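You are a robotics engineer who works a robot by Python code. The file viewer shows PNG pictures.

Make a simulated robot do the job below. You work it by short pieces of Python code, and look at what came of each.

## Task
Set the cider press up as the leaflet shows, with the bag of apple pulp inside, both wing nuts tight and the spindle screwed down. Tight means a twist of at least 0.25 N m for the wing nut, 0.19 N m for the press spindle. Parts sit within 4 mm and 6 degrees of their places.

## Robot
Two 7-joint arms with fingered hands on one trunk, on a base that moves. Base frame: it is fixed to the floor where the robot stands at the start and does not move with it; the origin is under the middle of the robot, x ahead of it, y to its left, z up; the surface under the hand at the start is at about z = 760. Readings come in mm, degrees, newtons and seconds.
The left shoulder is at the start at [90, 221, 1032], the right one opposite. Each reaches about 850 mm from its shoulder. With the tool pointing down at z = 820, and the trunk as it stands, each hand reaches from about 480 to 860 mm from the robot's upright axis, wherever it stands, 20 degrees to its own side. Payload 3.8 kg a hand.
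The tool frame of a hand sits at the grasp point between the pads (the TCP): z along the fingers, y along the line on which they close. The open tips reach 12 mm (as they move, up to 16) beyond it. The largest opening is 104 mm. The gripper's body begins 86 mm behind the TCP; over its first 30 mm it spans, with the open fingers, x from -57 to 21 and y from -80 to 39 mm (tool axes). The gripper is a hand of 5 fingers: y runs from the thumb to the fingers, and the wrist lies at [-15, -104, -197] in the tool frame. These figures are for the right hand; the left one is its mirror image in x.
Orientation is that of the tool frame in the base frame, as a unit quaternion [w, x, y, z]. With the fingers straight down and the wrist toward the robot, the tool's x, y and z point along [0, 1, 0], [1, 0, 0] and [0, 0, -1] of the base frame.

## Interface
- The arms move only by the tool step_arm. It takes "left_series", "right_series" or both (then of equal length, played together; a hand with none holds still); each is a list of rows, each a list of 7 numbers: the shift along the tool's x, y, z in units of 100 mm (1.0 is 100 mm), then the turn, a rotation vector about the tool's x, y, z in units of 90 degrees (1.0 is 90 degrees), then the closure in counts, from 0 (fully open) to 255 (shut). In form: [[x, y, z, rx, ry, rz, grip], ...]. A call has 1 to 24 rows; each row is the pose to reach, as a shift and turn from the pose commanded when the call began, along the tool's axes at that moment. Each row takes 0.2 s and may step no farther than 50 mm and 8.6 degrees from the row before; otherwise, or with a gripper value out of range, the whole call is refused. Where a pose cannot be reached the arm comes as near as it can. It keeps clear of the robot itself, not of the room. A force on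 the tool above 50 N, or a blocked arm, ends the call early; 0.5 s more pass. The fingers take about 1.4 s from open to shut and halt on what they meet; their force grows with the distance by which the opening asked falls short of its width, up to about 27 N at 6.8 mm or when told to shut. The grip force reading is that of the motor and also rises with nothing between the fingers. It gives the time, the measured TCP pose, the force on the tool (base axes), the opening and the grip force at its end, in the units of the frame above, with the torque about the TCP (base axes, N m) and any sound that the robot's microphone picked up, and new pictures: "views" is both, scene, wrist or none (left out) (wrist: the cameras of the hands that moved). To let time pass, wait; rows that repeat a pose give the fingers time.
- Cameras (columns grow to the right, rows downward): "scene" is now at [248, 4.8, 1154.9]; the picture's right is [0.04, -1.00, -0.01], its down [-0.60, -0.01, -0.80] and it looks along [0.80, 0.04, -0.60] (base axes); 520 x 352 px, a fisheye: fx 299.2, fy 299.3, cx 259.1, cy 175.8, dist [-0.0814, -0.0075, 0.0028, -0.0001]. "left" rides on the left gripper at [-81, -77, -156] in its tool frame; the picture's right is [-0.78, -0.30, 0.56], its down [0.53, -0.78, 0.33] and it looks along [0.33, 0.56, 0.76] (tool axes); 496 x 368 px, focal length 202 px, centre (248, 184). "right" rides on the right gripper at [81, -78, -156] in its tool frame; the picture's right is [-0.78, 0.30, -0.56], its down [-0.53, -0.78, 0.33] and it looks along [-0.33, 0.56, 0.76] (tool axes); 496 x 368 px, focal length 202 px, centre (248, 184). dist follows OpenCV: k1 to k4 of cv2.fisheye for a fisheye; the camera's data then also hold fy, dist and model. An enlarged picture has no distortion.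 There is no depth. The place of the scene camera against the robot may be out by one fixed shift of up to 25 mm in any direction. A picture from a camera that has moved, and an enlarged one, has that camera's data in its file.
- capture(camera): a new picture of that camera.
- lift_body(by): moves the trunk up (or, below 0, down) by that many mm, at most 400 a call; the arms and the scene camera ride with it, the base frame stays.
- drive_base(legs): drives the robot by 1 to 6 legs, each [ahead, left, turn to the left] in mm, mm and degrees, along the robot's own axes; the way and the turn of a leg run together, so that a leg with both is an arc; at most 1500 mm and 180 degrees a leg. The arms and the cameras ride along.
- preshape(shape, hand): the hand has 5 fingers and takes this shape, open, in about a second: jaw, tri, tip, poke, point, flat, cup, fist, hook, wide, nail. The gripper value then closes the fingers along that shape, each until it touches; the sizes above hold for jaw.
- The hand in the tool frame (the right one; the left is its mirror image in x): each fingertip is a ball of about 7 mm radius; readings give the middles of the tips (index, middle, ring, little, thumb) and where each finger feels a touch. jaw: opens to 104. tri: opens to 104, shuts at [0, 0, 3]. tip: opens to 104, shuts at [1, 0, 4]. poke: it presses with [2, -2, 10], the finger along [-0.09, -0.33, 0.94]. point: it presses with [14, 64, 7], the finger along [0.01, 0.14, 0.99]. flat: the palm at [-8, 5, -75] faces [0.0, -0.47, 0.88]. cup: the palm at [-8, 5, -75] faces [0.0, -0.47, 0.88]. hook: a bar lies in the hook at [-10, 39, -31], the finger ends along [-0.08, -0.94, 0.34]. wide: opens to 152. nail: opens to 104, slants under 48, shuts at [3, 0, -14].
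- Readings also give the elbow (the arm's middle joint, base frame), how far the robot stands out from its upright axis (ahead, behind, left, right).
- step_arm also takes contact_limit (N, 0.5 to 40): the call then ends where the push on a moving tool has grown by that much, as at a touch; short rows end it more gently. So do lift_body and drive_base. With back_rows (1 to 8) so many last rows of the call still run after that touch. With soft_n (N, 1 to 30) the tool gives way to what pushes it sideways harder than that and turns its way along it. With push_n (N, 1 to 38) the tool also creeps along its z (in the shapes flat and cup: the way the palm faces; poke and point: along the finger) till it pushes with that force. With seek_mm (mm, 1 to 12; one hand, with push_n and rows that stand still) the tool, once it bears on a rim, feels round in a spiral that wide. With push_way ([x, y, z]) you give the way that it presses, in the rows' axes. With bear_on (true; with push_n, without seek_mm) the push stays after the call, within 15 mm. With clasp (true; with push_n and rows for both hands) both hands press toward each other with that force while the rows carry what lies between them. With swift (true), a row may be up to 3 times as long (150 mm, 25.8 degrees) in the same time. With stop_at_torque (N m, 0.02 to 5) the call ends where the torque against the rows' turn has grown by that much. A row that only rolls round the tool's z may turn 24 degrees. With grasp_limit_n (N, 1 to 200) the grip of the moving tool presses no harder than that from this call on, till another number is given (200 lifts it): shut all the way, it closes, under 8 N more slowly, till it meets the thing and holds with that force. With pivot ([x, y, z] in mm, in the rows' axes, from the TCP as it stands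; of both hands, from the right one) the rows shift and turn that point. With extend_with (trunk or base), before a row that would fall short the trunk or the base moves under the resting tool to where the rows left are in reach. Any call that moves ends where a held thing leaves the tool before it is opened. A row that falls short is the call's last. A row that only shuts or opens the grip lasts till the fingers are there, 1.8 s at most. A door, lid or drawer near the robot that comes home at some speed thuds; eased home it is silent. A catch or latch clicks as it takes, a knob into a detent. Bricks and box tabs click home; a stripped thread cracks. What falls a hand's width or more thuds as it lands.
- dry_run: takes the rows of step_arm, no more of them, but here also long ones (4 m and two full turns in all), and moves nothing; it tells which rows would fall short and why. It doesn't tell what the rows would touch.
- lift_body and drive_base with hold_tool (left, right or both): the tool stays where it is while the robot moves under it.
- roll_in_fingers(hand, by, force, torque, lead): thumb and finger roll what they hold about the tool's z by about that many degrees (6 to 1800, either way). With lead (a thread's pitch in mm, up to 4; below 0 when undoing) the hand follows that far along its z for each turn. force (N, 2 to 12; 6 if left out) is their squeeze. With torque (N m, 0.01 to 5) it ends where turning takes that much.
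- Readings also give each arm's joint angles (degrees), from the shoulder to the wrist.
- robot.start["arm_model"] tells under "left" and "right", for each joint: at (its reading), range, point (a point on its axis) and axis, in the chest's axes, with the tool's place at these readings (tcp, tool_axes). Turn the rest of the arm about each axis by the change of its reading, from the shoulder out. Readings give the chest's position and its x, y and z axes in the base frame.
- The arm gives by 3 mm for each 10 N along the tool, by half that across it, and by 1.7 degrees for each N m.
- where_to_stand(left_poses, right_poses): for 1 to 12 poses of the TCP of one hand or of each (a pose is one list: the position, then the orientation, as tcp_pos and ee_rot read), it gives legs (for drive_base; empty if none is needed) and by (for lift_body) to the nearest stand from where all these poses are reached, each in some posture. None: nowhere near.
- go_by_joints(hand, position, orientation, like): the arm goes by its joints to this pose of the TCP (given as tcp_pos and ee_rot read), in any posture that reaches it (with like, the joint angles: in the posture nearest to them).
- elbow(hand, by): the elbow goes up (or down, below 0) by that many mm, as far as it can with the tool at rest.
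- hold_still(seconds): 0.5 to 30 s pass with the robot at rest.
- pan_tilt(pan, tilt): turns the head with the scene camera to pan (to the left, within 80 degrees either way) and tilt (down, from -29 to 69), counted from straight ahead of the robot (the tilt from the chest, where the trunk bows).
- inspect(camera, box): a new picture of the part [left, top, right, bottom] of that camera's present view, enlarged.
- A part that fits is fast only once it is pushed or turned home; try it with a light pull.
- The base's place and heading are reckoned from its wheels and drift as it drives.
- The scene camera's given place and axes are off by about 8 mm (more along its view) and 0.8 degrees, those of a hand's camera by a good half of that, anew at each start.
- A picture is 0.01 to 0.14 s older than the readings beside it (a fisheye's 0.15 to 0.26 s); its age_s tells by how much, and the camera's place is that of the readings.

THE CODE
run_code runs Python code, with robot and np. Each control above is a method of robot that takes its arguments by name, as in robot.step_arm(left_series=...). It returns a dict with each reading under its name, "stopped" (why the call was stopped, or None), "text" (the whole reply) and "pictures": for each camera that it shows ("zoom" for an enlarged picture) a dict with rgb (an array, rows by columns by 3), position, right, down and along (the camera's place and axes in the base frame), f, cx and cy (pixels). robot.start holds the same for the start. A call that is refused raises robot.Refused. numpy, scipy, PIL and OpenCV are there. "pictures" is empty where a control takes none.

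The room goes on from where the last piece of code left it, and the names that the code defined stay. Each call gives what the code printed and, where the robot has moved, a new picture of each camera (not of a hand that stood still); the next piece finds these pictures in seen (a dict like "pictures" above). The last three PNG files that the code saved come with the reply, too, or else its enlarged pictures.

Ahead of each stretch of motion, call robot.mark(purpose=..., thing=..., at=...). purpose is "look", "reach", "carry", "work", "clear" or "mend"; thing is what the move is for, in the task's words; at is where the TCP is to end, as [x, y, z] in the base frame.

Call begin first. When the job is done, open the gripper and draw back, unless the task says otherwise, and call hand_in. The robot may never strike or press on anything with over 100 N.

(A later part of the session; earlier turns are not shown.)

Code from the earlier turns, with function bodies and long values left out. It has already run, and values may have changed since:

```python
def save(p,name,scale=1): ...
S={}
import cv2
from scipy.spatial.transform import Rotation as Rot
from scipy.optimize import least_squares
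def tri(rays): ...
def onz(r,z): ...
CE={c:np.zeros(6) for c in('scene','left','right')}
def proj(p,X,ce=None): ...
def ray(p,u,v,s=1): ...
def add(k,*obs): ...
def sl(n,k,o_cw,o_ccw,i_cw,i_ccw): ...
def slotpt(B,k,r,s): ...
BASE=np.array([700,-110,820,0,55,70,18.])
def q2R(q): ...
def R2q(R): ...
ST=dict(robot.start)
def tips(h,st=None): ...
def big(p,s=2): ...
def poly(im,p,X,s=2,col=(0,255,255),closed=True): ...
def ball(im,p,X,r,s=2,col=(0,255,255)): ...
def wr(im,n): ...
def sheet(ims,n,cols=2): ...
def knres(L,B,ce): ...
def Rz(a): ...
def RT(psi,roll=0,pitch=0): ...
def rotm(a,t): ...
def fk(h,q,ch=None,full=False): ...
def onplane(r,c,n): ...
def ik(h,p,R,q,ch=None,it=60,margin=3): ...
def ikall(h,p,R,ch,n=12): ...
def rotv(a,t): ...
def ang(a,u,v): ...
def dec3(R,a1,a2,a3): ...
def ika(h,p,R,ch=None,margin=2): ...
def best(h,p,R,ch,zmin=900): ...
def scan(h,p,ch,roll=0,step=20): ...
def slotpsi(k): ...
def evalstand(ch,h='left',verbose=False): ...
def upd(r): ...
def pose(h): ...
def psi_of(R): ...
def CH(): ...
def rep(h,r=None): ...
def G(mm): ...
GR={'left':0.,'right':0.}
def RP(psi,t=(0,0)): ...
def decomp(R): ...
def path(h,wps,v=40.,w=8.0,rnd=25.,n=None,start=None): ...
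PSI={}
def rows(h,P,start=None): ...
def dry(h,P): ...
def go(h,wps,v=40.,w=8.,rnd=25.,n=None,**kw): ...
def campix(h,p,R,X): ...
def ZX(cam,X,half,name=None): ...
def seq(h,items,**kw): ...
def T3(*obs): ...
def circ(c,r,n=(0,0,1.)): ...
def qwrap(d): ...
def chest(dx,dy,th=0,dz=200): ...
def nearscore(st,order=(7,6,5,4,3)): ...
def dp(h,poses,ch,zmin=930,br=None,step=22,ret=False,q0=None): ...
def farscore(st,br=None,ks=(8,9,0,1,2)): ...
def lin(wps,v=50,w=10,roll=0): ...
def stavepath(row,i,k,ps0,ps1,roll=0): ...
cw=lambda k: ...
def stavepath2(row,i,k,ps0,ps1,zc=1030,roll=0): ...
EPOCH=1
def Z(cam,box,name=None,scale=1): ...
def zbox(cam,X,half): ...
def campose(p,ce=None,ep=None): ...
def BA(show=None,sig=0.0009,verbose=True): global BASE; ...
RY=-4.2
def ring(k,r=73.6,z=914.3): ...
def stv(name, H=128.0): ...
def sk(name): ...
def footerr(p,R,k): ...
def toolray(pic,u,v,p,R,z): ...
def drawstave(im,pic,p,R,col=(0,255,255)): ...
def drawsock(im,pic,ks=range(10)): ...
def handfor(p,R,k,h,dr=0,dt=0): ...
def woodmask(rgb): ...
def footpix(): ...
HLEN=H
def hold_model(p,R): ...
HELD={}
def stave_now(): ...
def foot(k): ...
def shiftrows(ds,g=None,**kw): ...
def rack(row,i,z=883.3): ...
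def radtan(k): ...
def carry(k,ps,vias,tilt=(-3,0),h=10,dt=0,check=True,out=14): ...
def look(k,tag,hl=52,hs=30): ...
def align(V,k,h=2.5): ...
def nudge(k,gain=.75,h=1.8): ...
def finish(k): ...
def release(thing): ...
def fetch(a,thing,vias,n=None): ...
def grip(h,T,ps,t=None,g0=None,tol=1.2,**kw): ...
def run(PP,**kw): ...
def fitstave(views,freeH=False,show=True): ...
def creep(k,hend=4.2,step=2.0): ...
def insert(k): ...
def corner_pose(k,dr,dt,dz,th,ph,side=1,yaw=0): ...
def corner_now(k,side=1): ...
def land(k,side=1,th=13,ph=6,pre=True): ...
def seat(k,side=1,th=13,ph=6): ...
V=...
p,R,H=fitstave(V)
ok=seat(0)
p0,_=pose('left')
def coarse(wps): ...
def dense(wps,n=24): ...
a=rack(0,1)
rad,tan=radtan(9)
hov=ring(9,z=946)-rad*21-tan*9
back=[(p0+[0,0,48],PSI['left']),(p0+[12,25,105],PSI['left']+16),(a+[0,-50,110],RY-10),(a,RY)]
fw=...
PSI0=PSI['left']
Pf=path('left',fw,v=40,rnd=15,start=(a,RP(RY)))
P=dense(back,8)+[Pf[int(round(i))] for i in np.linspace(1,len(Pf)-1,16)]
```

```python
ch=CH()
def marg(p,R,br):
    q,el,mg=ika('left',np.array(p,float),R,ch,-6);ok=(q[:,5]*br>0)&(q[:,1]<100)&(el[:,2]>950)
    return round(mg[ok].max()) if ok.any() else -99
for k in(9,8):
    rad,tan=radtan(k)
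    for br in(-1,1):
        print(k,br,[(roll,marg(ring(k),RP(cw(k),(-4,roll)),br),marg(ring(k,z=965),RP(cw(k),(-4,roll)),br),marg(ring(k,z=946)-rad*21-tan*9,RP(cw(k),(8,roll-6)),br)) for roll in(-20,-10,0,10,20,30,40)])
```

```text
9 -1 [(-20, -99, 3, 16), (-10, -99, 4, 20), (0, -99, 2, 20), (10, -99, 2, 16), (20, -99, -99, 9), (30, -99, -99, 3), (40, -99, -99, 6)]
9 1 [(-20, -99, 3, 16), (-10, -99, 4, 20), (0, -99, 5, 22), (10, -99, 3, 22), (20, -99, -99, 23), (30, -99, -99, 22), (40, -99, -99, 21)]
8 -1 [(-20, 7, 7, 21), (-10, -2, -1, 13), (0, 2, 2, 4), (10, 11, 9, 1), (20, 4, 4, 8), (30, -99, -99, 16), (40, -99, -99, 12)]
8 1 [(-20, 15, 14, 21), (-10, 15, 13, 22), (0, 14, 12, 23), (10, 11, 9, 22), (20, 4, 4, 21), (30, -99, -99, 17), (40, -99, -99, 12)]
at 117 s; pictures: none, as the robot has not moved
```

```python
def run(PP,**kw):
    n=len(next(iter(PP.values())))
    if 24<n<=38 and len(PP)==1 and not kw:
        (h,P),=PP.items();u=np.linspace(0,n,25)[1:];p0,R0_=pose(h);K=[(p0,R0_,GR[h],PSI.get(h,0))]+P;Q=[]
        for x in u:
            i=min(int(x),n-1);f=x-i;A,B=K[i],K[i+1]
            Q.append((A[0]*(1-f)+B[0]*f,A[1]@Rot.from_rotvec(f*Rot.from_matrix(A[1].T@B[1]).as_rotvec()).as_matrix(),A[2]*(1-f)+B[2]*f,B[3]))
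        if n<=SWMAX: PP={h:Q};n=24;kw=dict(swift=True)
    nc=int(np.ceil(n/24));m=int(np.ceil(n/nc))
    for i in range(0,n,m):
        r=upd(robot.step_arm(**{h+'_series':rows(h,P[i:i+m]) for h,P in PP.items()},**kw))
        for h,P in PP.items():
            q=P[i:i+m][-1];GR[h]=q[2];PSI[h]=q[3]
        if r['stopped']: break
    for h in PP: rep(h,r)
    return r
SWMAX=32
def nominal_hold(): HELD['p']=np.array([0,-3.3,2.]);HELD['R']=Rot.from_rotvec(np.radians([3.5,-1.5,0])).as_matrix()
def carry(k,ps,vias,side=1,dt=-3,out=18):
    p0,_=pose('left');rad,tan=radtan(k);nominal_hold();P0=PSI['left'];PSI['left']=ps
    A=corner_pose(k,5,dt,11,13,6,side,0);PSI['left']=P0;t=decomp(A[1])[1]
    PL=path('left',[(p0+[0,0,42],RY)]+vias+[(A[0]+[0,0,50]+rad*out,A[3],t),(A[0],A[3],t)],v=40,rnd=22)
    r=dry('left',PL);print(len(PL));return PL if 'every row' in r['text'] else None
def settle(): upd(robot.hold_still(seconds=0.5))
a=rack(0,1)
ok=fetch(a,'stave 4',[(p0+[12,25,105],PSI['left']+16),(a+[0,-50,110],RY-10)])
if ok and ST['left_grip_force']>6:
    p0,_=pose('left');PL=carry(9,cw(9),[(p0+[-20,-12,140],RY-6),([872,-130,1048],-178)])
    if PL:
        robot.mark(purpose='carry',thing='stave 4',at=[float(x) for x in ring(9)])
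        r=run({'left':PL});settle();print(ST['left_fingertips']);look(9,'k9')
```

```text
dry left 24 every row is in reach | left fingertips at the last pose, as now bent (base frame): [[875.0, 290.0, 882.0], [876.0, 308.0, 882.0], [851.0, 326.0, 942.0], [850.0, 337.0, 949.0], [834.0, 302.0, 883.0]]
left t 122.5 p [856.9 300.1 886.2] psi -4.6 tilt [ 0.23 -0.25] F [-0.8, -0.2, 0.3] T [0.0, -0.02, 0.0] open 26.6 gf 0.0 q [37.5, 103.0, -75.8, 88.3, 107.1, -14.1, -2.1] stop: None
    left joints allow a turn about the tool's z of: [0.0, 0.0] | stops so far: 1
left t 124.3 p [853.3 298.5 882.7] psi -4.1 tilt [ 0.24 -0.09] F [0.4, 0.3, 0.3] T [0.03, -0.02, 0.01] open 2.5 gf 10.4 q [36.1, 103.2, -75.4, 89.1, 104.7, -13.0, 1.1] stop: None
    left_mean force: [0.16, -0.23, 0.17] | left_touch: [[-8.7, 2.1, 5.1], [8.7, 2.0, 4.3], -, -, [0.1, -5.3, 2.8]] | right_mean force: [0.16, 0.04, -0.07] | left joints allow a turn about the tool's z of: [0.0, 0.0] | stops so far: 1
[[-7.8, 5.4, 4.3], [8.8, 7.5, 4.1], [25.6, -6.1, -57.3], [36.0, -7.4, -63.8], [0.6, -10.6, 3.0]]
dry left 24 every row is in reach | left fingertips at the last pose, as now bent (base frame): [[792.0, -194.0, 942.0], [781.0, -208.0, 940.0], [770.0, -227.0, 1001.0], [763.0, -236.0, 1007.0], [800.0, -212.0, 945.0]]
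32
left t 129.8 p [ 791.4 -205.8  944.7] psi 141.5 tilt [ 9.48 -5.11] F [-0.5, -0.2, -1.0] T [0.0, 0.01, 0.02] open 1.8 gf 10.0 q [90.0, 22.7, -103.5, 69.5, 103.2, -101.5, -147.4] stop: None
    left_touch: [[-7.6, 1.0, 3.8], [9.1, 1.9, 3.9], -, -, [-0.6, -5.4, 2.7]] | left joints allow a turn about the tool's z of: [30.0, -300.0] | stops so far: 1
[[-9.6, 6.2, 3.6], [8.8, 7.5, 4.1], [25.9, -5.6, -64.7], [37.0, -5.1, -71.1], [0.6, -10.6, 3.0]]
at 130 s; pictures: scene, left, a.png, b.png
```

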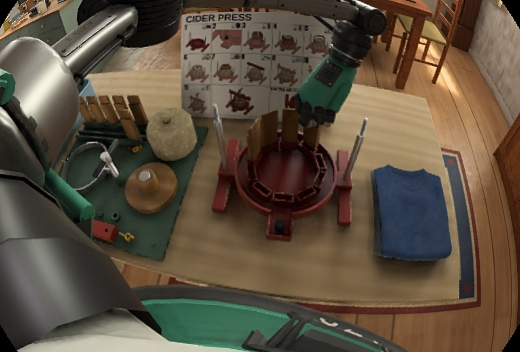

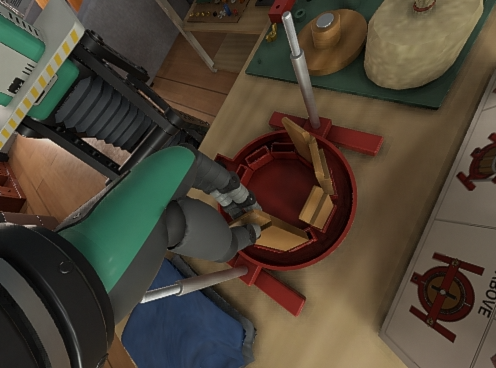

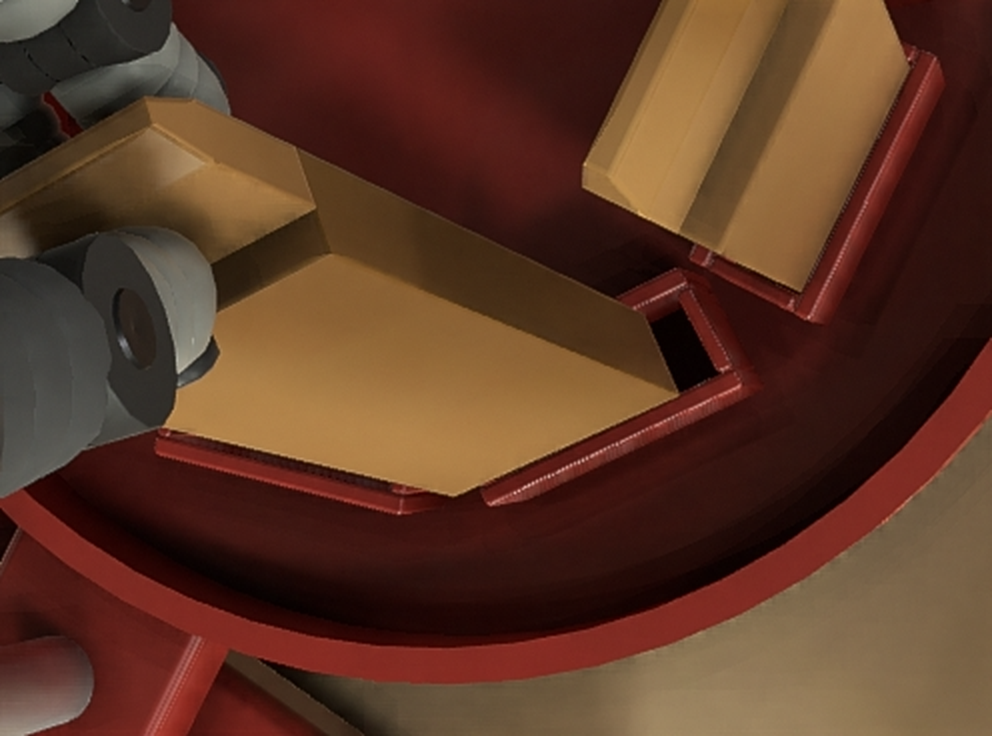

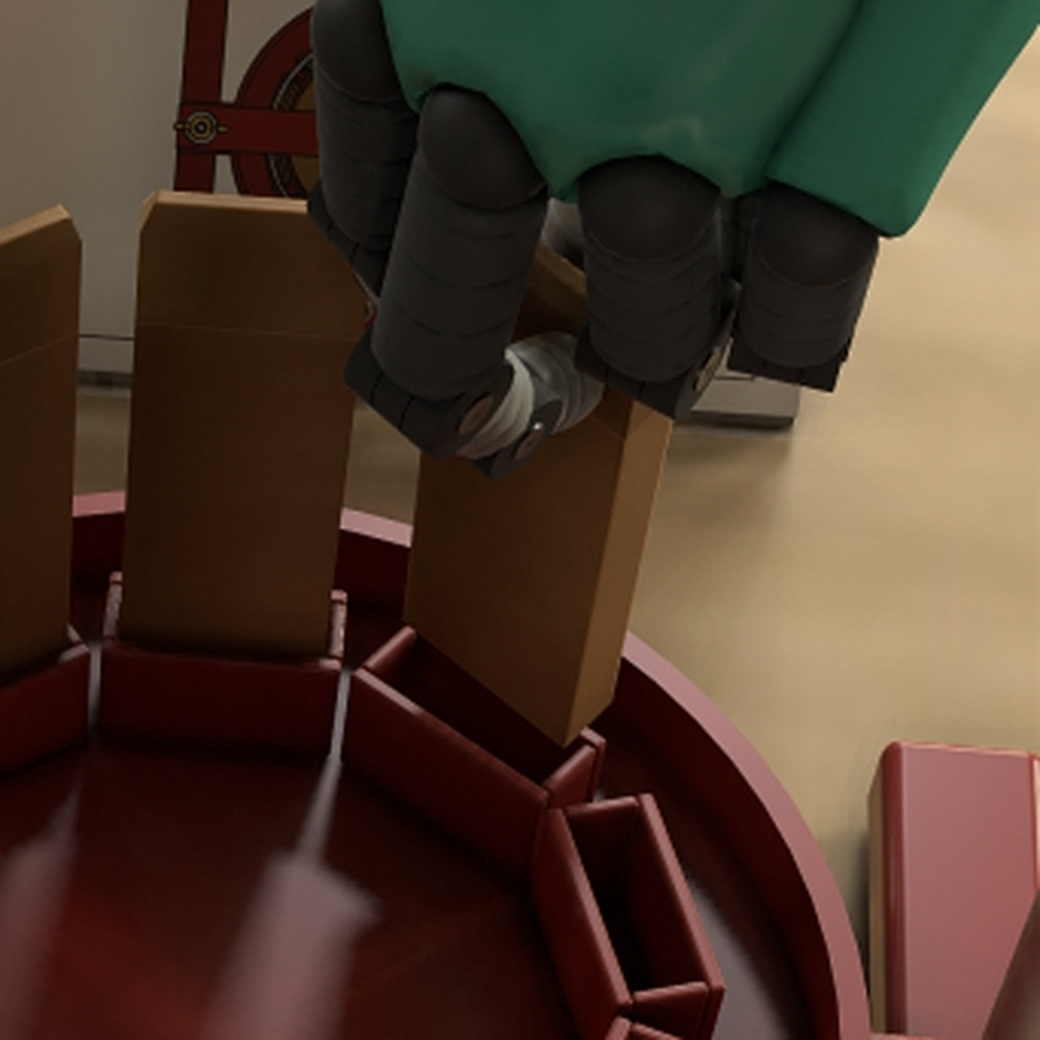

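```python
def land(k,side=1,th=13,ph=6):
    c0=corner_now(k,side);print('corner',c0)
    zs=[z for z in np.arange(c0[2]-2.5,-8,-2.2)];n=max(2,sum(z>2.5 for z in zs))
    p0,R0_=pose('left');PL=[]
    for i,z in enumerate(zs):
        f=min(1,(i+1)/n);A=corner_pose(k,4,3.5,z,th,ph,side,-.7);B0=corner_pose(k,4,3.5,c0[2],th,ph,side,-.7)
        PL.append((A[0]+(1-f)*(p0-B0[0]),R0_@Rot.from_rotvec(f*Rot.from_matrix(R0_.T@A[1]).as_rotvec()).as_matrix(),255.,A[3]))
    r=run({'left':PL},contact_limit=2);c=corner_now(k,side);print('corner',c);return c
def seat(k,side=1,th=13,ph=6,thf=0):
    c=corner_now(k,side);z=min(c[2],-1.5)
    L=[(0,.5,z,th,ph),(-4,-3,z,th,ph),(-4,-3,z-1.5,th*.75,ph*.75),(-3.5,-2.5,z-3.5,th*.5,ph*.5),(-2.5,-1.5,z-6.5,max(thf,th*.25),ph*.25),(-1,-.5,z-11,thf,0),(.3,.5,-18,thf,0),(.7,.7,-22,thf,0),(.7,.7,-25,thf,0),(.7,.7,-28,thf,0),(.7,.7,-31,thf,0)]
    r=run({'left':[corner_pose(k,*x,side,-.7 if i<5 else 0) for i,x in enumerate(L)]},contact_limit=4.5);c=corner_now(k,side);print('corner',c);return c[2]<-21
def place(V,k,side=1,thf=0):
    p,R,H=fitstave(V);hold_model(p,R);c=land(k,side)
    if -8<c[2]<-.8 and abs(c[0]-4)<3.2 and abs(c[1]-3.5)<3.2: return seat(k,side,thf=thf)
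    return False
V=[(S['k9l'],{'bo-':(680,393),'bi-':(643,312),'bo+':(456,496),'so-':(330,252),'si-':(297,147),'ti-':(144,97)},{'9i+':(680,267),'9o+':(745,385),'9o-':(489,505),'0i-':(689,257),'0o-':(810,321),'0o+':(938,58),'8o-':(155,452),'8o+':(404,514)}),
(S['k9s'],{'bi-':(404,619),'bi+':(564,748),'bo+':(611,702),'si+':(624,440),'so+':(670,419)},{'9i+':(352,673),'9i-':(547,798),'9o-':(606,741),'0i-':(342,663),'0o-':(348,593),'8i+':(549,808),'8o+':(651,793),'8o-':(725,989),'8i-':(622,1008)})]
ok=place(V,9,thf=3);print(ok)
S['m']=ZX('left',ring(9,z=840),45,'a.png')
```

```text
stave in tool: off [ 0.23 -2.43  2.33] rot [ 1.45 -1.    2.04] H 122.9 rms 1.07 max 6.2
corner [ 1.43 -1.9   8.63]
left t 132.1 p [ 793.2 -199.2  935. ] psi 142.1 tilt [11.57 -4.57] F [-0.5, 1.2, -0.7] T [0.0, 0.03, 0.01] open 1.9 gf 10.1 q [89.1, 25.5, -103.2, 72.3, 101.6, -98.8, -146.9] stop: stopped in row 7 (left hand): the force on the tool changed by as much as was asked; the commanded pose now lies on the row's line, as far along as the tool got
    left_touch: [[-8.7, 1.0, 4.2], [9.7, 2.3, 3.7], -, -, [-0.8, -5.7, 3.6]] | left joints allow a turn about the tool's z of: [40.0, -130.0] | stops so far: 1 | stopped in row 7 (left hand): the force on the tool changed by as much as was asked; the commanded pose now lies on the row's line, as far along as the tool got
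corner [ 3.34  4.06 -2.19]
left t 135.4 p [ 812.  -204.   913.2] psi 143.9 tilt [1.79 1.04] F [1.3, -0.5, 0.3] T [-0.02, -0.02, 0.03] open 2.0 gf 10.1 q [83.4, 13.8, -101.4, 44.9, 104.9, -107.4, -162.1] stop: stopped in row 11 (left hand): the force on the tool changed by as much as was asked; the commanded pose now lies on the row's line, as far along as the tool got
    left_touch: [[-9.1, 1.2, 3.6], [8.5, 1.7, 3.8], -, -, [-1.0, -5.9, 2.6]] | left joints allow a turn about the tool's z of: [10.0, -140.0] | stops so far: 1 | stopped in row 11 (left hand): the force on the tool changed by as much as was asked; the commanded pose now lies on the row's line, as far along as the tool got
corner [  2.11   0.69 -25.26]
True
at 135 s; pictures: scene, left, a.png
```

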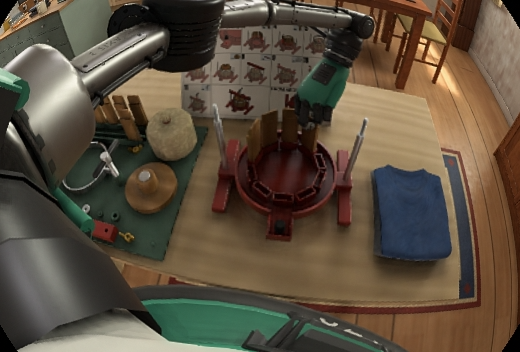

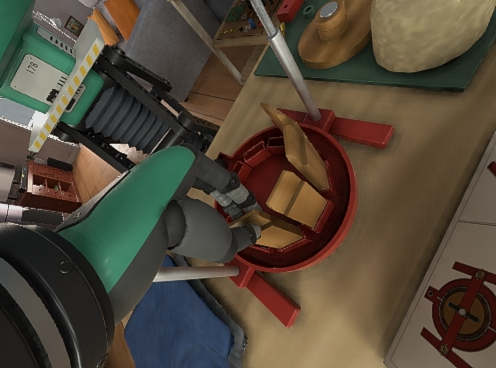

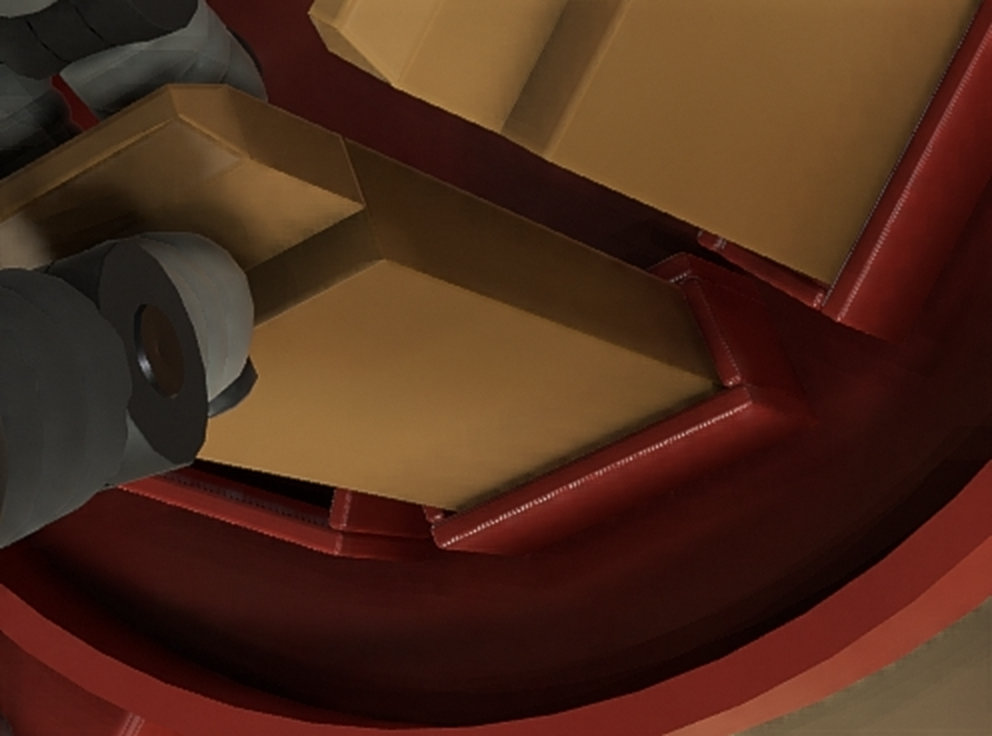

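```python
release('stave 4');p0,_=pose('left');ch=CH()
np.set_printoptions(precision=0)
for roll in(-30,-20,-10):
    q,el,mg=ika('left',ring(8),RP(cw(8),(0,roll)),ch,0);ok=q[:,5]<0;print(roll);print(np.c_[q,el,mg][ok][::3])
np.set_printoptions(precision=2)
a=rack(0,0);rad,tan=radtan(8)
for roll in(-10,-20,-28):
    hov=ring(8,z=946)-rad*21-tan*9
    back=[(p0+[0,0,48],PSI['left']),(p0+[12,25,105],PSI['left']+16),(a+[0,-50,110],RY-10),(a,RY,(0,roll))]
    fw=[(a+[0,0,42],RY,(0,roll)),(a+[-20,-12,140],RY-6,(0,roll)),([850,-150,1050],-200,(6,roll)),(hov+[0,0,60],cw(8),(9,roll-5)),(hov,cw(8),(9,roll-5)),(ring(8),cw(8),(-1,roll))]
    PSI0=PSI['left'];PSI['left']=RY;Pf=path('left',fw,v=40,rnd=15,start=(a,RP(RY,(0,roll))));PSI['left']=PSI0
    P=dense(back,8)+[Pf[int(round(i))] for i in np.linspace(1,len(Pf)-1,16)]
    print(roll,robot.dry_run(left_series=rows('left',P))['text'][:230])
```

```text
left t 137.1 p [ 810.8 -203.9  913.3] psi 143.9 tilt [1.84 0.94] F [1.0, -0.4, -0.1] T [0.0, -0.02, 0.0] open 25.5 gf 0.0 q [83.4, 13.9, -101.4, 45.2, 104.9, -107.3, -161.9] stop: None
    left_mean force: [0.45, -0.17, 0.36] | right_mean force: [-0.01, 0.03, 0.03] | left joints allow a turn about the tool's z of: [10.0, -140.0] | stops so far: 1
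-30
[[  81.    8. -106.   71.   70. -114. -156.  664.  -58. 1190.    1.]
 [  87.    6. -113.   71.   78. -110. -154.  665.  -67. 1213.    5.]
 [  92.    4. -121.   71.   85. -105. -154.  663.  -79. 1235.   10.]
 [  96.    1. -128.   71.   93. -100. -154.  658.  -91. 1255.   15.]
 [ 100.   -3. -135.   71.  100.  -95. -154.  649. -106. 1273.   12.]
 [ 104.   -7. -142.   71.  108.  -90. -155.  638. -121. 1289.    5.]]
-20
[[  81.   10. -101.   69.   73. -114. -164.  668.  -48. 1190.    1.]
 [  86.    9. -109.   69.   81. -109. -163.  669.  -56. 1213.    6.]
 [  91.    7. -117.   69.   89. -104. -163.  668.  -66. 1235.    9.]
 [  96.    4. -125.   69.   97.  -99. -163.  664.  -77. 1255.    9.]
 [ 100.    0. -132.   69.  104.  -95. -164.  657.  -90. 1273.    8.]
 [ 104.   -3. -139.   69.  112.  -90. -165.  648. -105. 1290.    7.]
 [ 107.   -8. -146.   69.  119.  -86. -167.  636. -120. 1303.    1.]]
-10
[[  86.   10. -107.   65.   87. -108. -172.  671.  -50. 1214.    0.]]
-10 every row is in reach
left fingertips at the last pose, as now bent (base frame): [[784.0, -212.0, 912.0], [767.0, -217.0, 909.0], [750.0, -251.0, 965.0], [738.0, -255.0, 970.0], [787.0, -254.0, 911.0]]
-20 every row is in reach
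left fingertips at the last pose, as now bent (base frame): [[784.0, -212.0, 914.0], [768.0, -216.0, 908.0], [742.0, -253.0, 958.0], [729.0, -258.0, 961.0], [787.0, -253.0, 911.0]]
-28 every row is in reach
left fingertips at the last pose, as now bent (base frame): [[784.0, -212.0, 915.0], [769.0, -216.0, 907.0], [736.0, -255.0, 952.0], [723.0, -260.0, 953.0], [788.0, -253.0, 911.0]]
at 137 s; pictures: scene, left
```

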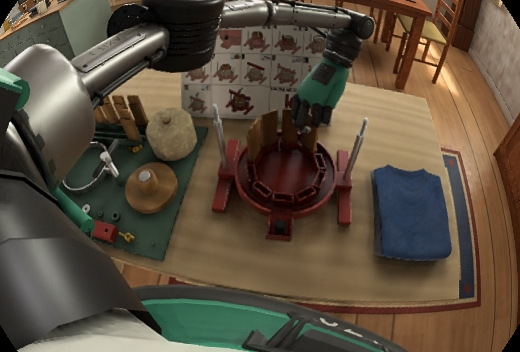

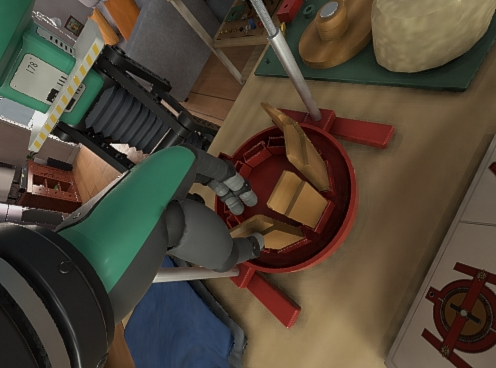

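```python
S['hr']=Z('right',[0,40,130,200],'a.png',2)
p0,R0_=pose('left');im=big(S['hr'])
for X,c in [((21,-55,-83),(255,255,0)),((28,-55,-72),(0,255,255)),((42,-55,-75),(0,255,0))]: ball(im,S['hr'],p0+R0_@np.array(X),4,col=c)
wr(im,'a.png')
# earlier side view of the same shape: plug carry
pp=np.array([621.,-156.6,816.3]);RR=RP(-62.2,(-.78,.28));im=big(S['s4b']);q=dict(S['s4b']);q['ep']=EPOCH
for X,c in [((21,-55,-83),(255,255,0)),((28,-55,-72),(0,255,255)),((42,-55,-75),(0,255,0))]: ball(im,q,pp+RR@np.array(X),4,col=c)
wr(cv2.resize(im,None,fx=.6,fy=.6),'b.png')
```

```text
at 137 s; pictures: a.png, b.png
```

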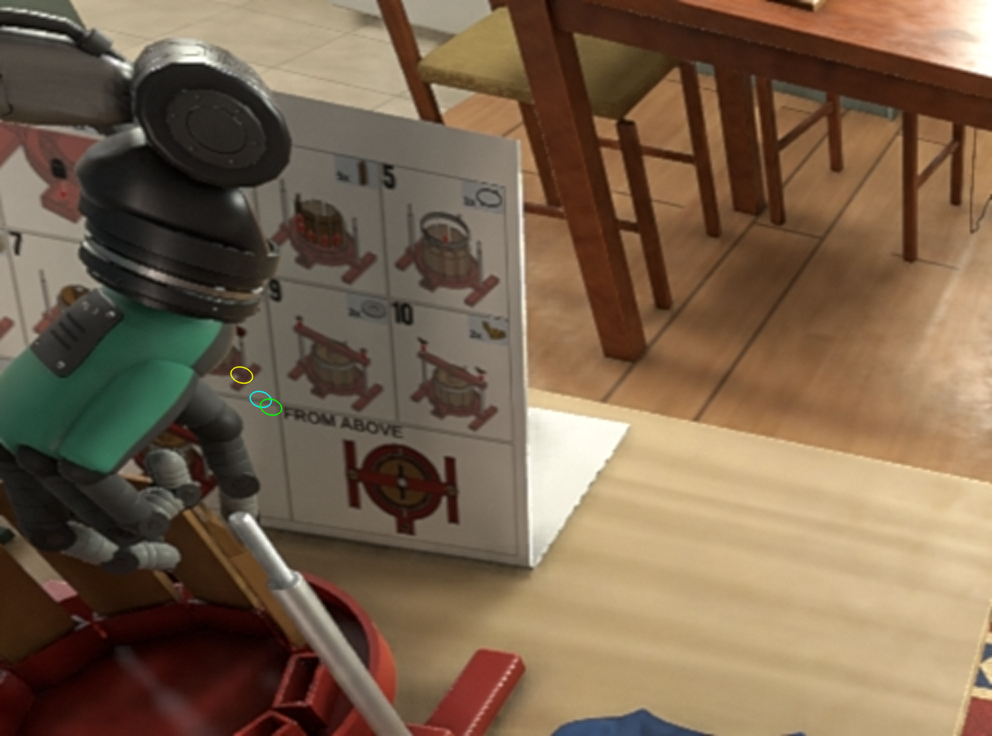

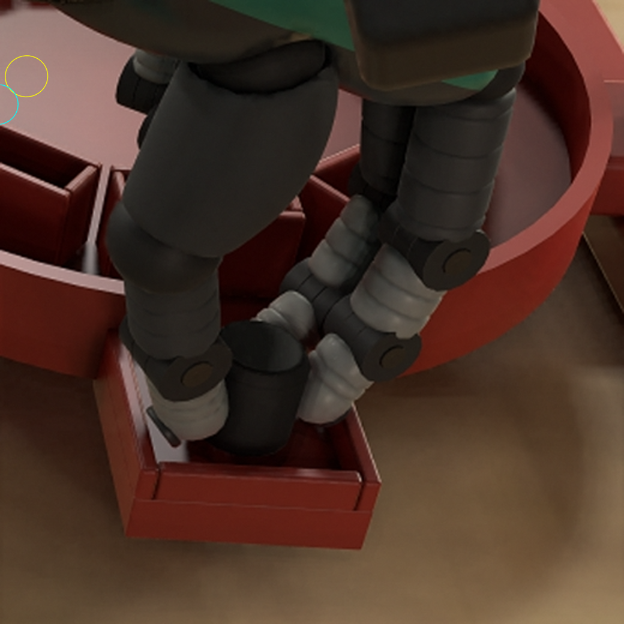

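```python
ROLL=-15.
def nominal_hold():
    Q=Rot.from_euler('y',-ROLL,degrees=True).as_matrix();HELD['p']=np.array([0,-3.,3.5])+Q@np.array([0,0,-1.5]);HELD['R']=Q@Rot.from_rotvec(np.radians([3.,-1.,0])).as_matrix()
def fitstave(views,freeH=False,show=True):
    p0,Rh=pose('left');n=len(views);Q=Rot.from_euler('y',-ROLL,degrees=True).as_matrix()
    def un(x): return p0+Rh@Q@x[:3],Rh@Q@Rot.from_rotvec(x[3:6]).as_matrix(),HLEN
    def f(x):
        p,R,H=un(x);r=[(x[:3]-[0,-2.8,2.1])/[3,1.2,.9],x[3:6]/.15,[x[6]/3]]
        for i,(pic,a,b) in enumerate(views):
            d=x[7+6*i:13+6*i];ce=CE[pic['cam']]+d;r+=[d[:3]/.8,d[3:]/.002]
            X=np.array([p+R@stv(k,H) for k in a]+[sk(k) for k in b]);uv=np.array(list(a.values())+list(b.values()))/2
            e=(proj(pic,X,ce)-uv)/0.9;e=e/(1+(e**2).sum(1,keepdims=True)/6)**.25;r.append(e.ravel())
        return np.concatenate(r)
    o=least_squares(f,np.zeros(7+6*n),x_scale=np.r_[1,1,1,.01,.01,.01,1,np.tile([1,1,1,.002,.002,.002],n)])
    p,R,H=un(o.x)
    if show: print('stave in tool: off',o.x[:3],'rot',np.degrees(o.x[3:6]),'rms %.2f max %.1f'%(np.sqrt(np.mean(o.fun**2)),np.abs(o.fun).max()))
    return p,R,H
def fetch(a,thing,vias):
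    p0,_=pose('left');ps,t=decomp(pose('left')[1]);T=(0,ROLL)
    PL=path('left',[(p0+[0,0,48],None,t)]+vias+[(a+[0,0,50],RY,T),(a+[0,0,2],RY,T)],v=42,rnd=22)
    r=dry('left',PL)
    if 'every row' not in r['text']: return False
    robot.mark(purpose='reach',thing=thing,at=[float(x) for x in a])
    r=run({'left':PL})
    if r['stopped'] or np.linalg.norm(pose('left')[0]-a)>7: return False
    r=grip('left',a,RY,t=T,g0=G(18),tol=1.5,grasp_limit_n=10)
    if ST['left_grip_force']<6: shiftrows([[0,0,0]],g=255.)
    print(ST['left_fingertips']);return ST['left_grip_force']>6
def carry(k,ps,vias,side=1,dt=-3,out=18):
    p0,_=pose('left');rad,tan=radtan(k);nominal_hold();P0=PSI['left'];PSI['left']=ps
    A=corner_pose(k,5,dt,11,13,6,side,0);PSI['left']=P0;t=decomp(A[1])[1]
    PL=path('left',[(p0+[0,0,42],RY,(0,ROLL))]+vias+[(A[0]+[0,0,50]+rad*out,A[3],t),(A[0],A[3],t)],v=40,rnd=22)
    r=dry('left',PL);print(len(PL));return PL if 'every row' in r['text'] else None
a=rack(0,0)+[0,1,0]
ok=fetch(a,'stave 5',[(p0+[12,25,105],PSI['left']+16),(a+[0,-50,110],RY-10,(0,-10))])
if ok:
    p0,_=pose('left');PL=carry(8,cw(8),[(p0+[-15,-8,145],RY-8,(0,ROLL)),([835,-165,1068],-205,(7,ROLL)),([800,-245,1055],-243,(9,ROLL-4))],out=20)
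    if PL: print(np.array([np.r_[q[0],q[3]] for q in PL])[::2])
```

```text
dry left 24 every row is in reach | left fingertips at the last pose, as now bent (base frame): [[869.0, 237.0, 882.0], [870.0, 254.0, 878.0], [846.0, 287.0, 932.0], [846.0, 300.0, 935.0], [829.0, 249.0, 881.0]]
left t 142.4 p [851.2 248.5 883.9] psi -4.4 tilt [  0.06 -15.3 ] F [0.5, 0.7, 1.3] T [-0.01, 0.03, 0.01] open 25.5 gf 0.0 q [79.3, 102.1, -110.5, 87.5, 127.1, -21.4, -19.6] stop: None
    left joints allow a turn about the tool's z of: [0.0, 0.0] | stops so far: 1
left t 144.2 p [851.  248.6 884. ] psi -4.4 tilt [  0.07 -15.14] F [-0.3, -0.3, 0.4] T [0.01, 0.04, 0.04] open 1.1 gf 10.2 q [79.2, 102.1, -110.4, 87.6, 126.8, -21.3, -19.3] stop: None
    left_mean force: [0.11, -0.19, 0.19] | left_touch: [[-8.7, 2.7, 4.8], [8.9, 3.1, 4.2], -, -, [-1.2, -4.7, 2.5]] | right_mean force: [0.08, 0.03, 0.24] | left joints allow a turn about the tool's z of: [0.0, 0.0] | stops so far: 1
[[-9.8, 6.4, 4.6], [7.4, 7.9, 3.7], [24.9, -6.7, -59.8], [36.1, -7.4, -66.2], [-0.2, -8.6, 2.8]]
dry left 24 left hand would fall short: row 23, 24 (row 23: joint 6, 7 at its end (1 is at the shoulder); short by 5.0 mm and 35.0 degrees; another posture of the arm reaches the last pose; with extend_with the robot looks for a place from which the rows are in reach) | left fingertips at the last pose, as now bent (base frame): [[768.0, -207.0, 945.0], [752.0, -212.0, 940.0], [717.0, -227.0, 996.0], [705.0, -231.0, 998.0], [763.0, -225.0, 946.0]]
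37
at 144 s; pictures: scene, left
```

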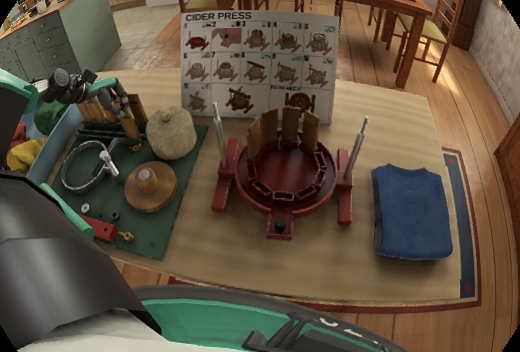

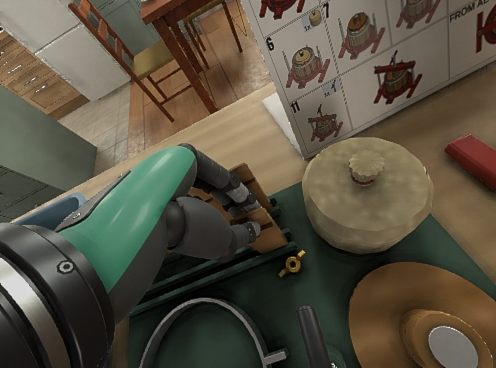

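```python
def carryP(k,ps,vias,side=1,dt=-3,out=18,up=50):
    p0,_=pose('left');rad,tan=radtan(k);nominal_hold();P0=PSI['left'];PSI['left']=ps
    A=corner_pose(k,5,dt,11,13,6,side,0);E=corner_pose(k,.7,.7,-26,2,0,side,0);PSI['left']=P0;t=decomp(A[1])[1]
    PL=path('left',[(p0+[0,0,42],RY,(0,ROLL))]+vias+[(A[0]+[0,0,up]+rad*out,A[3],t),(A[0],A[3],t)],v=40,rnd=22)
    return PL,E
def test(PL,E):
    P=[PL[int(round(i))] for i in np.linspace(1,len(PL)-1,23)]+[E];t=robot.dry_run(left_series=rows('left',P))['text'].split('\n')[0];return t[:170]
p0,_=pose('left');R_=ROLL
for name,vias,kw in [('a',[(p0+[-15,-8,145],RY-8,(0,R_)),([830,-150,1050],-200,(7,R_))],{}),
 ('b',[(p0+[-15,-8,145],RY-8,(0,R_)),([800,-100,1050],-170,(9,R_)),([765,-200,1045],-235,(10,R_-5))],dict(out=0)),
 ('c',[(p0+[-15,-8,145],RY-8,(0,R_)),([820,-60,1050],-170,(9,R_)),([770,-170,1050],-225,(12,R_-8))],dict(out=0,up=70)),
 ('d',[(p0+[-15,-8,145],RY-8,(0,R_)),([830,-150,1055],-185,(10,R_-5)),([785,-230,1050],-235,(12,R_-8))],dict(out=10))]:
    PL,E=carryP(8,cw(8),vias,**kw);print(name,len(PL),test(PL,E))
A=PL[-1];print(A[3],decomp(A[1]));q,el,mg=ika('left',A[0],A[1],CH(),0);print(np.c_[q,mg][q[:,5]<0][::3])
```

```text
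a 36 left hand would fall short: row 22, 23, 24 (row 22: joint 6, 7 at its end (1 is at the shoulder); short by 2.0 mm and 37.0 degrees; another posture of the arm reaches the
b 36 left hand would fall short: row 22, 23, 24 (row 22: joint 6, 7 at its end (1 is at the shoulder); short by 3.0 mm and 39.0 degrees; another posture of the arm reaches the
c 37 left hand would fall short: row 22, 23, 24 (row 22: joint 6, 7 at its end (1 is at the shoulder); short by 3.0 mm and 37.0 degrees; another posture of the arm reaches the
d 36 left hand would fall short: row 22, 23, 24 (row 22: joint 6, 7 at its end (1 is at the shoulder); short by 3.0 mm and 38.0 degrees; another posture of the arm reaches the
-253.2138631276394 (np.float64(106.7861368265637), array([ 10.15, -19.89]))
[[  81.09   24.15  -93.88   92.91   71.22 -113.72 -155.23    1.28]
 [  88.49   23.16 -102.69   92.91   78.39 -107.77 -153.5     7.23]
 [  95.57   21.16 -111.2    92.91   85.18 -101.66 -152.59   13.34]
 [ 102.16   18.23 -119.26   92.91   91.77  -95.5  -152.42   19.5 ]
 [ 108.14   14.49 -126.79   92.91   98.3   -89.36 -152.96   19.04]
 [ 113.5    10.06 -133.76   92.91  104.94  -83.32 -154.21   13.24]
 [ 118.21    5.05 -140.22   92.91  111.83  -77.47 -156.18    6.78]
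 [ 122.32   -0.45 -146.22   92.91  119.12  -71.9  -158.93    0.78]]
at 144 s; pictures: scene
```

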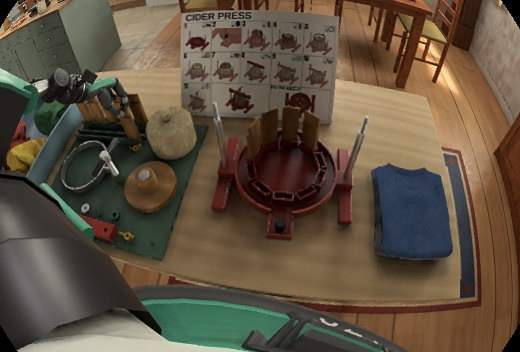

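```python
def rows(h,P,start=None):
    p0,R=start or pose(h);out=[];prev=np.zeros(3)
    for q in P:
        rv=Rot.from_matrix(R.T@q[1]).as_rotvec();a=np.linalg.norm(rv)
        if a>.5:
            alt=rv*(a-2*np.pi)/a
            if np.linalg.norm(alt-prev)<np.linalg.norm(rv-prev): rv=alt
        prev=rv;out.append([float(x) for x in np.r_[R.T@(q[0]-p0)/100,rv/(np.pi/2),np.clip(q[2],0,255)]])
    return out
PL,E=carryP(8,cw(8),[(p0+[-15,-8,150],RY-8,(0,R_)),([815,-90,1062],-170,(7,R_)),([775,-215,1056],-236,(10,R_-4))],out=8,up=62)
t=test(PL,E);print(t,len(PL));nominal_hold()
F=np.array([q[0]+q[1]@(HELD['p']+HELD['R']@np.array([0,-2.5,112])) for q in PL]);print(np.c_[F,[q[0][2] for q in PL],np.hypot(*(F[:,:2]-BASE[:2]).T),np.hypot(*(F[:,:2]-[764,-28]).T)][16:])
```

```text
every row is in reach 37
[[ 827.74   50.75  939.36 1051.74  224.62  101.31]
 [ 829.67   34.07  940.87 1053.13  209.41   90.36]
 [ 831.6    16.93  942.38 1054.51  194.05   81.17]
 [ 833.47   -0.67  943.9  1055.9   178.58   74.66]
 [ 835.21  -18.72  945.43 1057.29  163.1    71.81]
 [ 836.74  -37.22  946.95 1058.68  147.74   73.33]
 [ 838.    -56.13  948.48 1060.07  132.7    79.17]
 [ 838.85  -75.38  949.98 1061.42  118.27   88.58]
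 [ 837.14  -93.5   950.29 1061.56  104.22   98.18]
 [ 833.66 -110.87  949.78 1060.86   90.61  108.25]
 [ 829.91 -128.48  949.27 1060.15   78.31  120.17]
 [ 825.87 -146.32  948.77 1059.44   68.24  133.52]
 [ 821.49 -164.36  948.28 1058.73   61.7   147.99]
 [ 816.72 -182.57  947.81 1058.02   60.08  163.31]
 [ 811.52 -200.88  947.35 1057.31   63.91  179.3 ]
 [ 805.87 -219.26  946.9  1056.6    72.45  195.79]
 [ 799.17 -235.01  941.82 1051.29   81.77  209.98]
 [ 790.28 -242.5   922.31 1031.65   84.82  216.11]
 [ 781.77 -247.69  899.33 1008.57   87.16  220.41]
 [ 779.07 -244.65  863.41  972.63   83.56  217.18]
 [ 778.18 -241.55  838.39  947.61   80.34  214.02]]
at 144 s; pictures: scene
```

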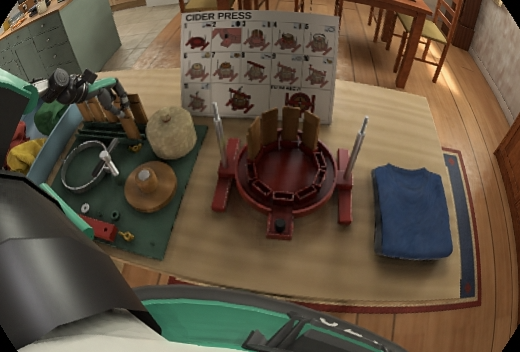

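```python
PL,E=carryP(8,cw(8),[(p0+[-15,-8,150],RY-8,(0,R_)),([812,-100,1062],-176,(7,R_))],out=10,up=108,dt=-4)
t=test(PL,E);print(t,len(PL));nominal_hold()
F=np.array([q[0]+q[1]@(HELD['p']+HELD['R']@np.array([0,-2.5,112])) for q in PL]);print(F[-7:])
if 'every row' in t:
    robot.mark(purpose='carry',thing='stave 5',at=[float(x) for x in ring(8)])
    r=run({'left':PL});settle();print(ST['left_fingertips']);look(8,'k8')
```

```text
every row is in reach 38
[[ 800.68 -205.21  947.51]
 [ 793.96 -221.31  947.11]
 [ 786.76 -237.34  946.72]
 [ 780.45 -249.41  938.66]
 [ 778.87 -247.56  902.78]
 [ 777.87 -244.08  863.68]
 [ 777.22 -241.83  838.39]]
left t 152.8 p [ 754.5 -214.8  947.1] psi 105.3 tilt [  9.63 -19.76] F [0.3, 0.0, -1.0] T [0.0, 0.0, 0.01] open 0.0 gf 9.7 q [101.9, 17.4, -120.3, 92.4, 92.5, -94.7, -152.1] stop: None
    left_touch: [[-6.7, 3.0, 3.4], [9.4, 2.4, 3.6], -, -, [0.2, -4.2, 3.4]] | left joints allow a turn about the tool's z of: [40.0, -280.0] | stops so far: 1
[[-9.3, 6.2, 5.2], [9.9, 8.8, 4.2], [23.7, -4.5, -64.9], [36.4, -6.3, -69.6], [-0.2, -10.2, 2.8]]
at 153 s; pictures: scene, left, a.png, b.png
```

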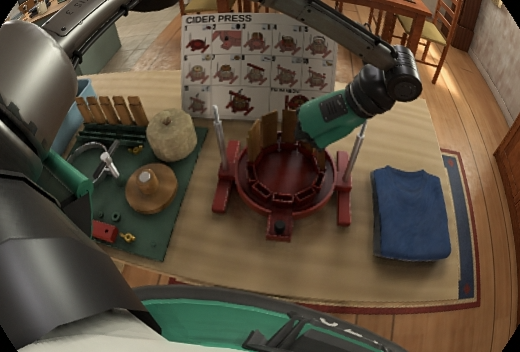

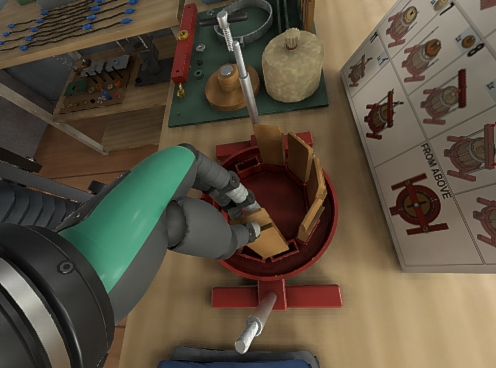

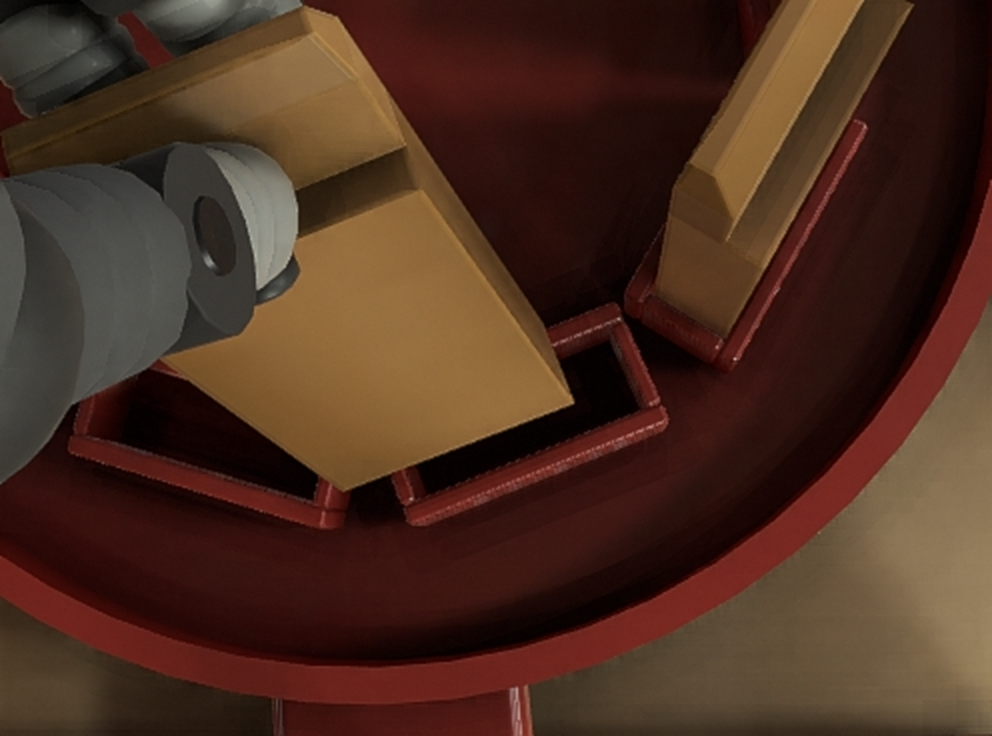

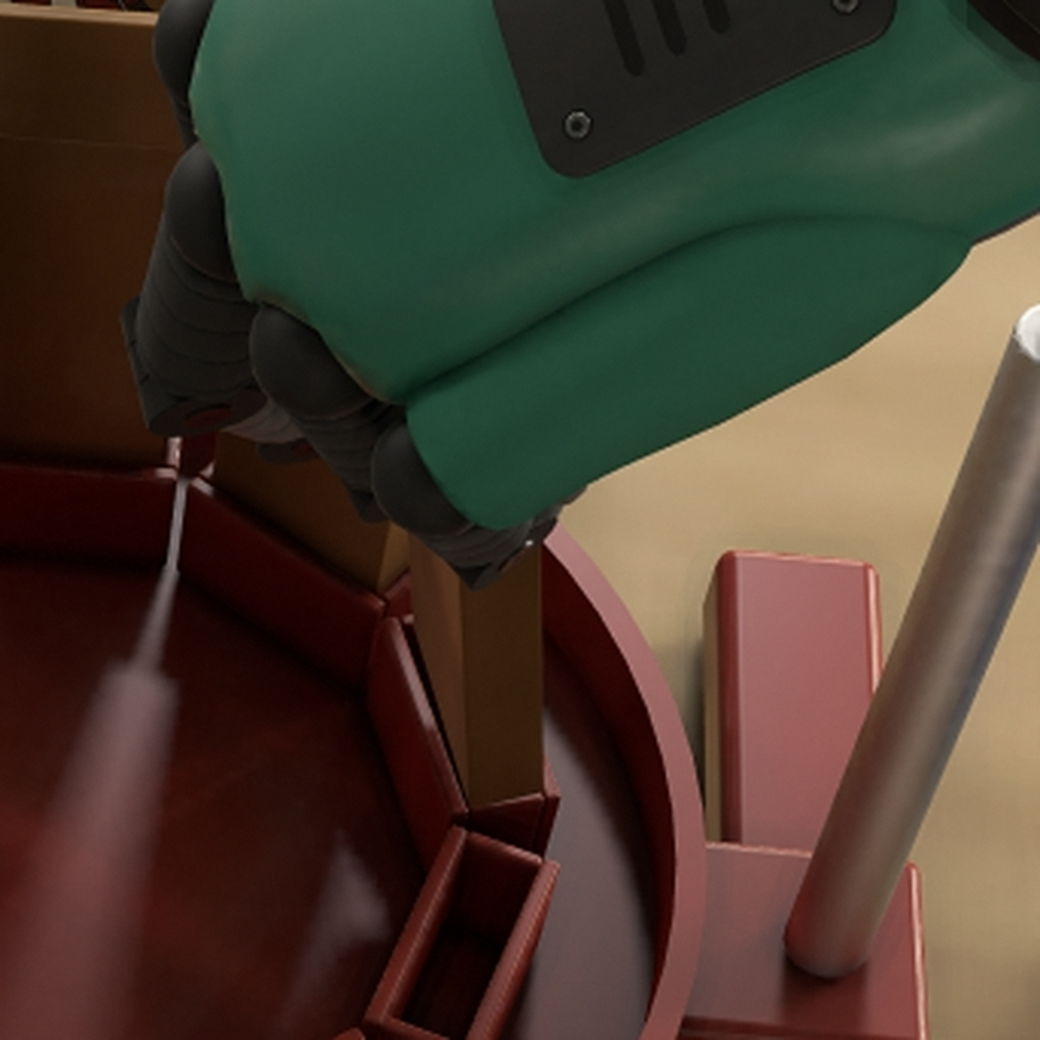

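```python
V=[(S['k8l'],{'bo-':(574,403),'bo+':(343,491),'so-':(424,189),'ti-':(303,5)},{'8i+':(617,302),'8o+':(668,424),'8o-':(410,527),'9i-':(622,308),'9o-':(731,371),'9o+':(868,124),'7o-':(67,452),'7o+':(340,529)}),
   (S['k8s'],{'bi+':(470,808),'bo+':(543,791),'bi-':(412,632)},{'8i+':(384,617),'8i-':(459,817),'8o-':(560,797),'9i-':(383,604),'9i+':(188,480),'7i+':(453,824),'7o+':(560,864)})]
p,R,H=fitstave(V)
hold_model(p,R);print(corner_now(8))
```

```text
stave in tool: off [-2.74 -0.75  3.47] rot [0.66 0.95 0.32] rms 1.18 max 4.3
[-3.3  -8.14  8.52]
at 153 s; pictures: none, as the robot has not moved
```

```python
def ovl(tag,p,R,ks):
    ims=[]
    for n in 'ls':
        pic=S[tag+n];im=big(pic)
        for L in [['bo-','bo+','bi+','bi-'],['so-','so+','si+','si-'],['to-','to+','ti+','ti-']]:
            poly(im,pic,[p+R@stv(k,HLEN) for k in L])
        for a in ['o-','o+']: poly(im,pic,[p+R@stv('b'+a,HLEN),p+R@stv('s'+a,HLEN)],closed=False)
        for k in ks: poly(im,pic,[sk(str(k)+a) for a in ['i+','i-','o-','o+']],col=(255,0,0))
        wr(im,'o'+n+'.png')
ovl('k8',p,R,[7,8,9])
```

```text
at 153 s; pictures: ol.png, os.png
```

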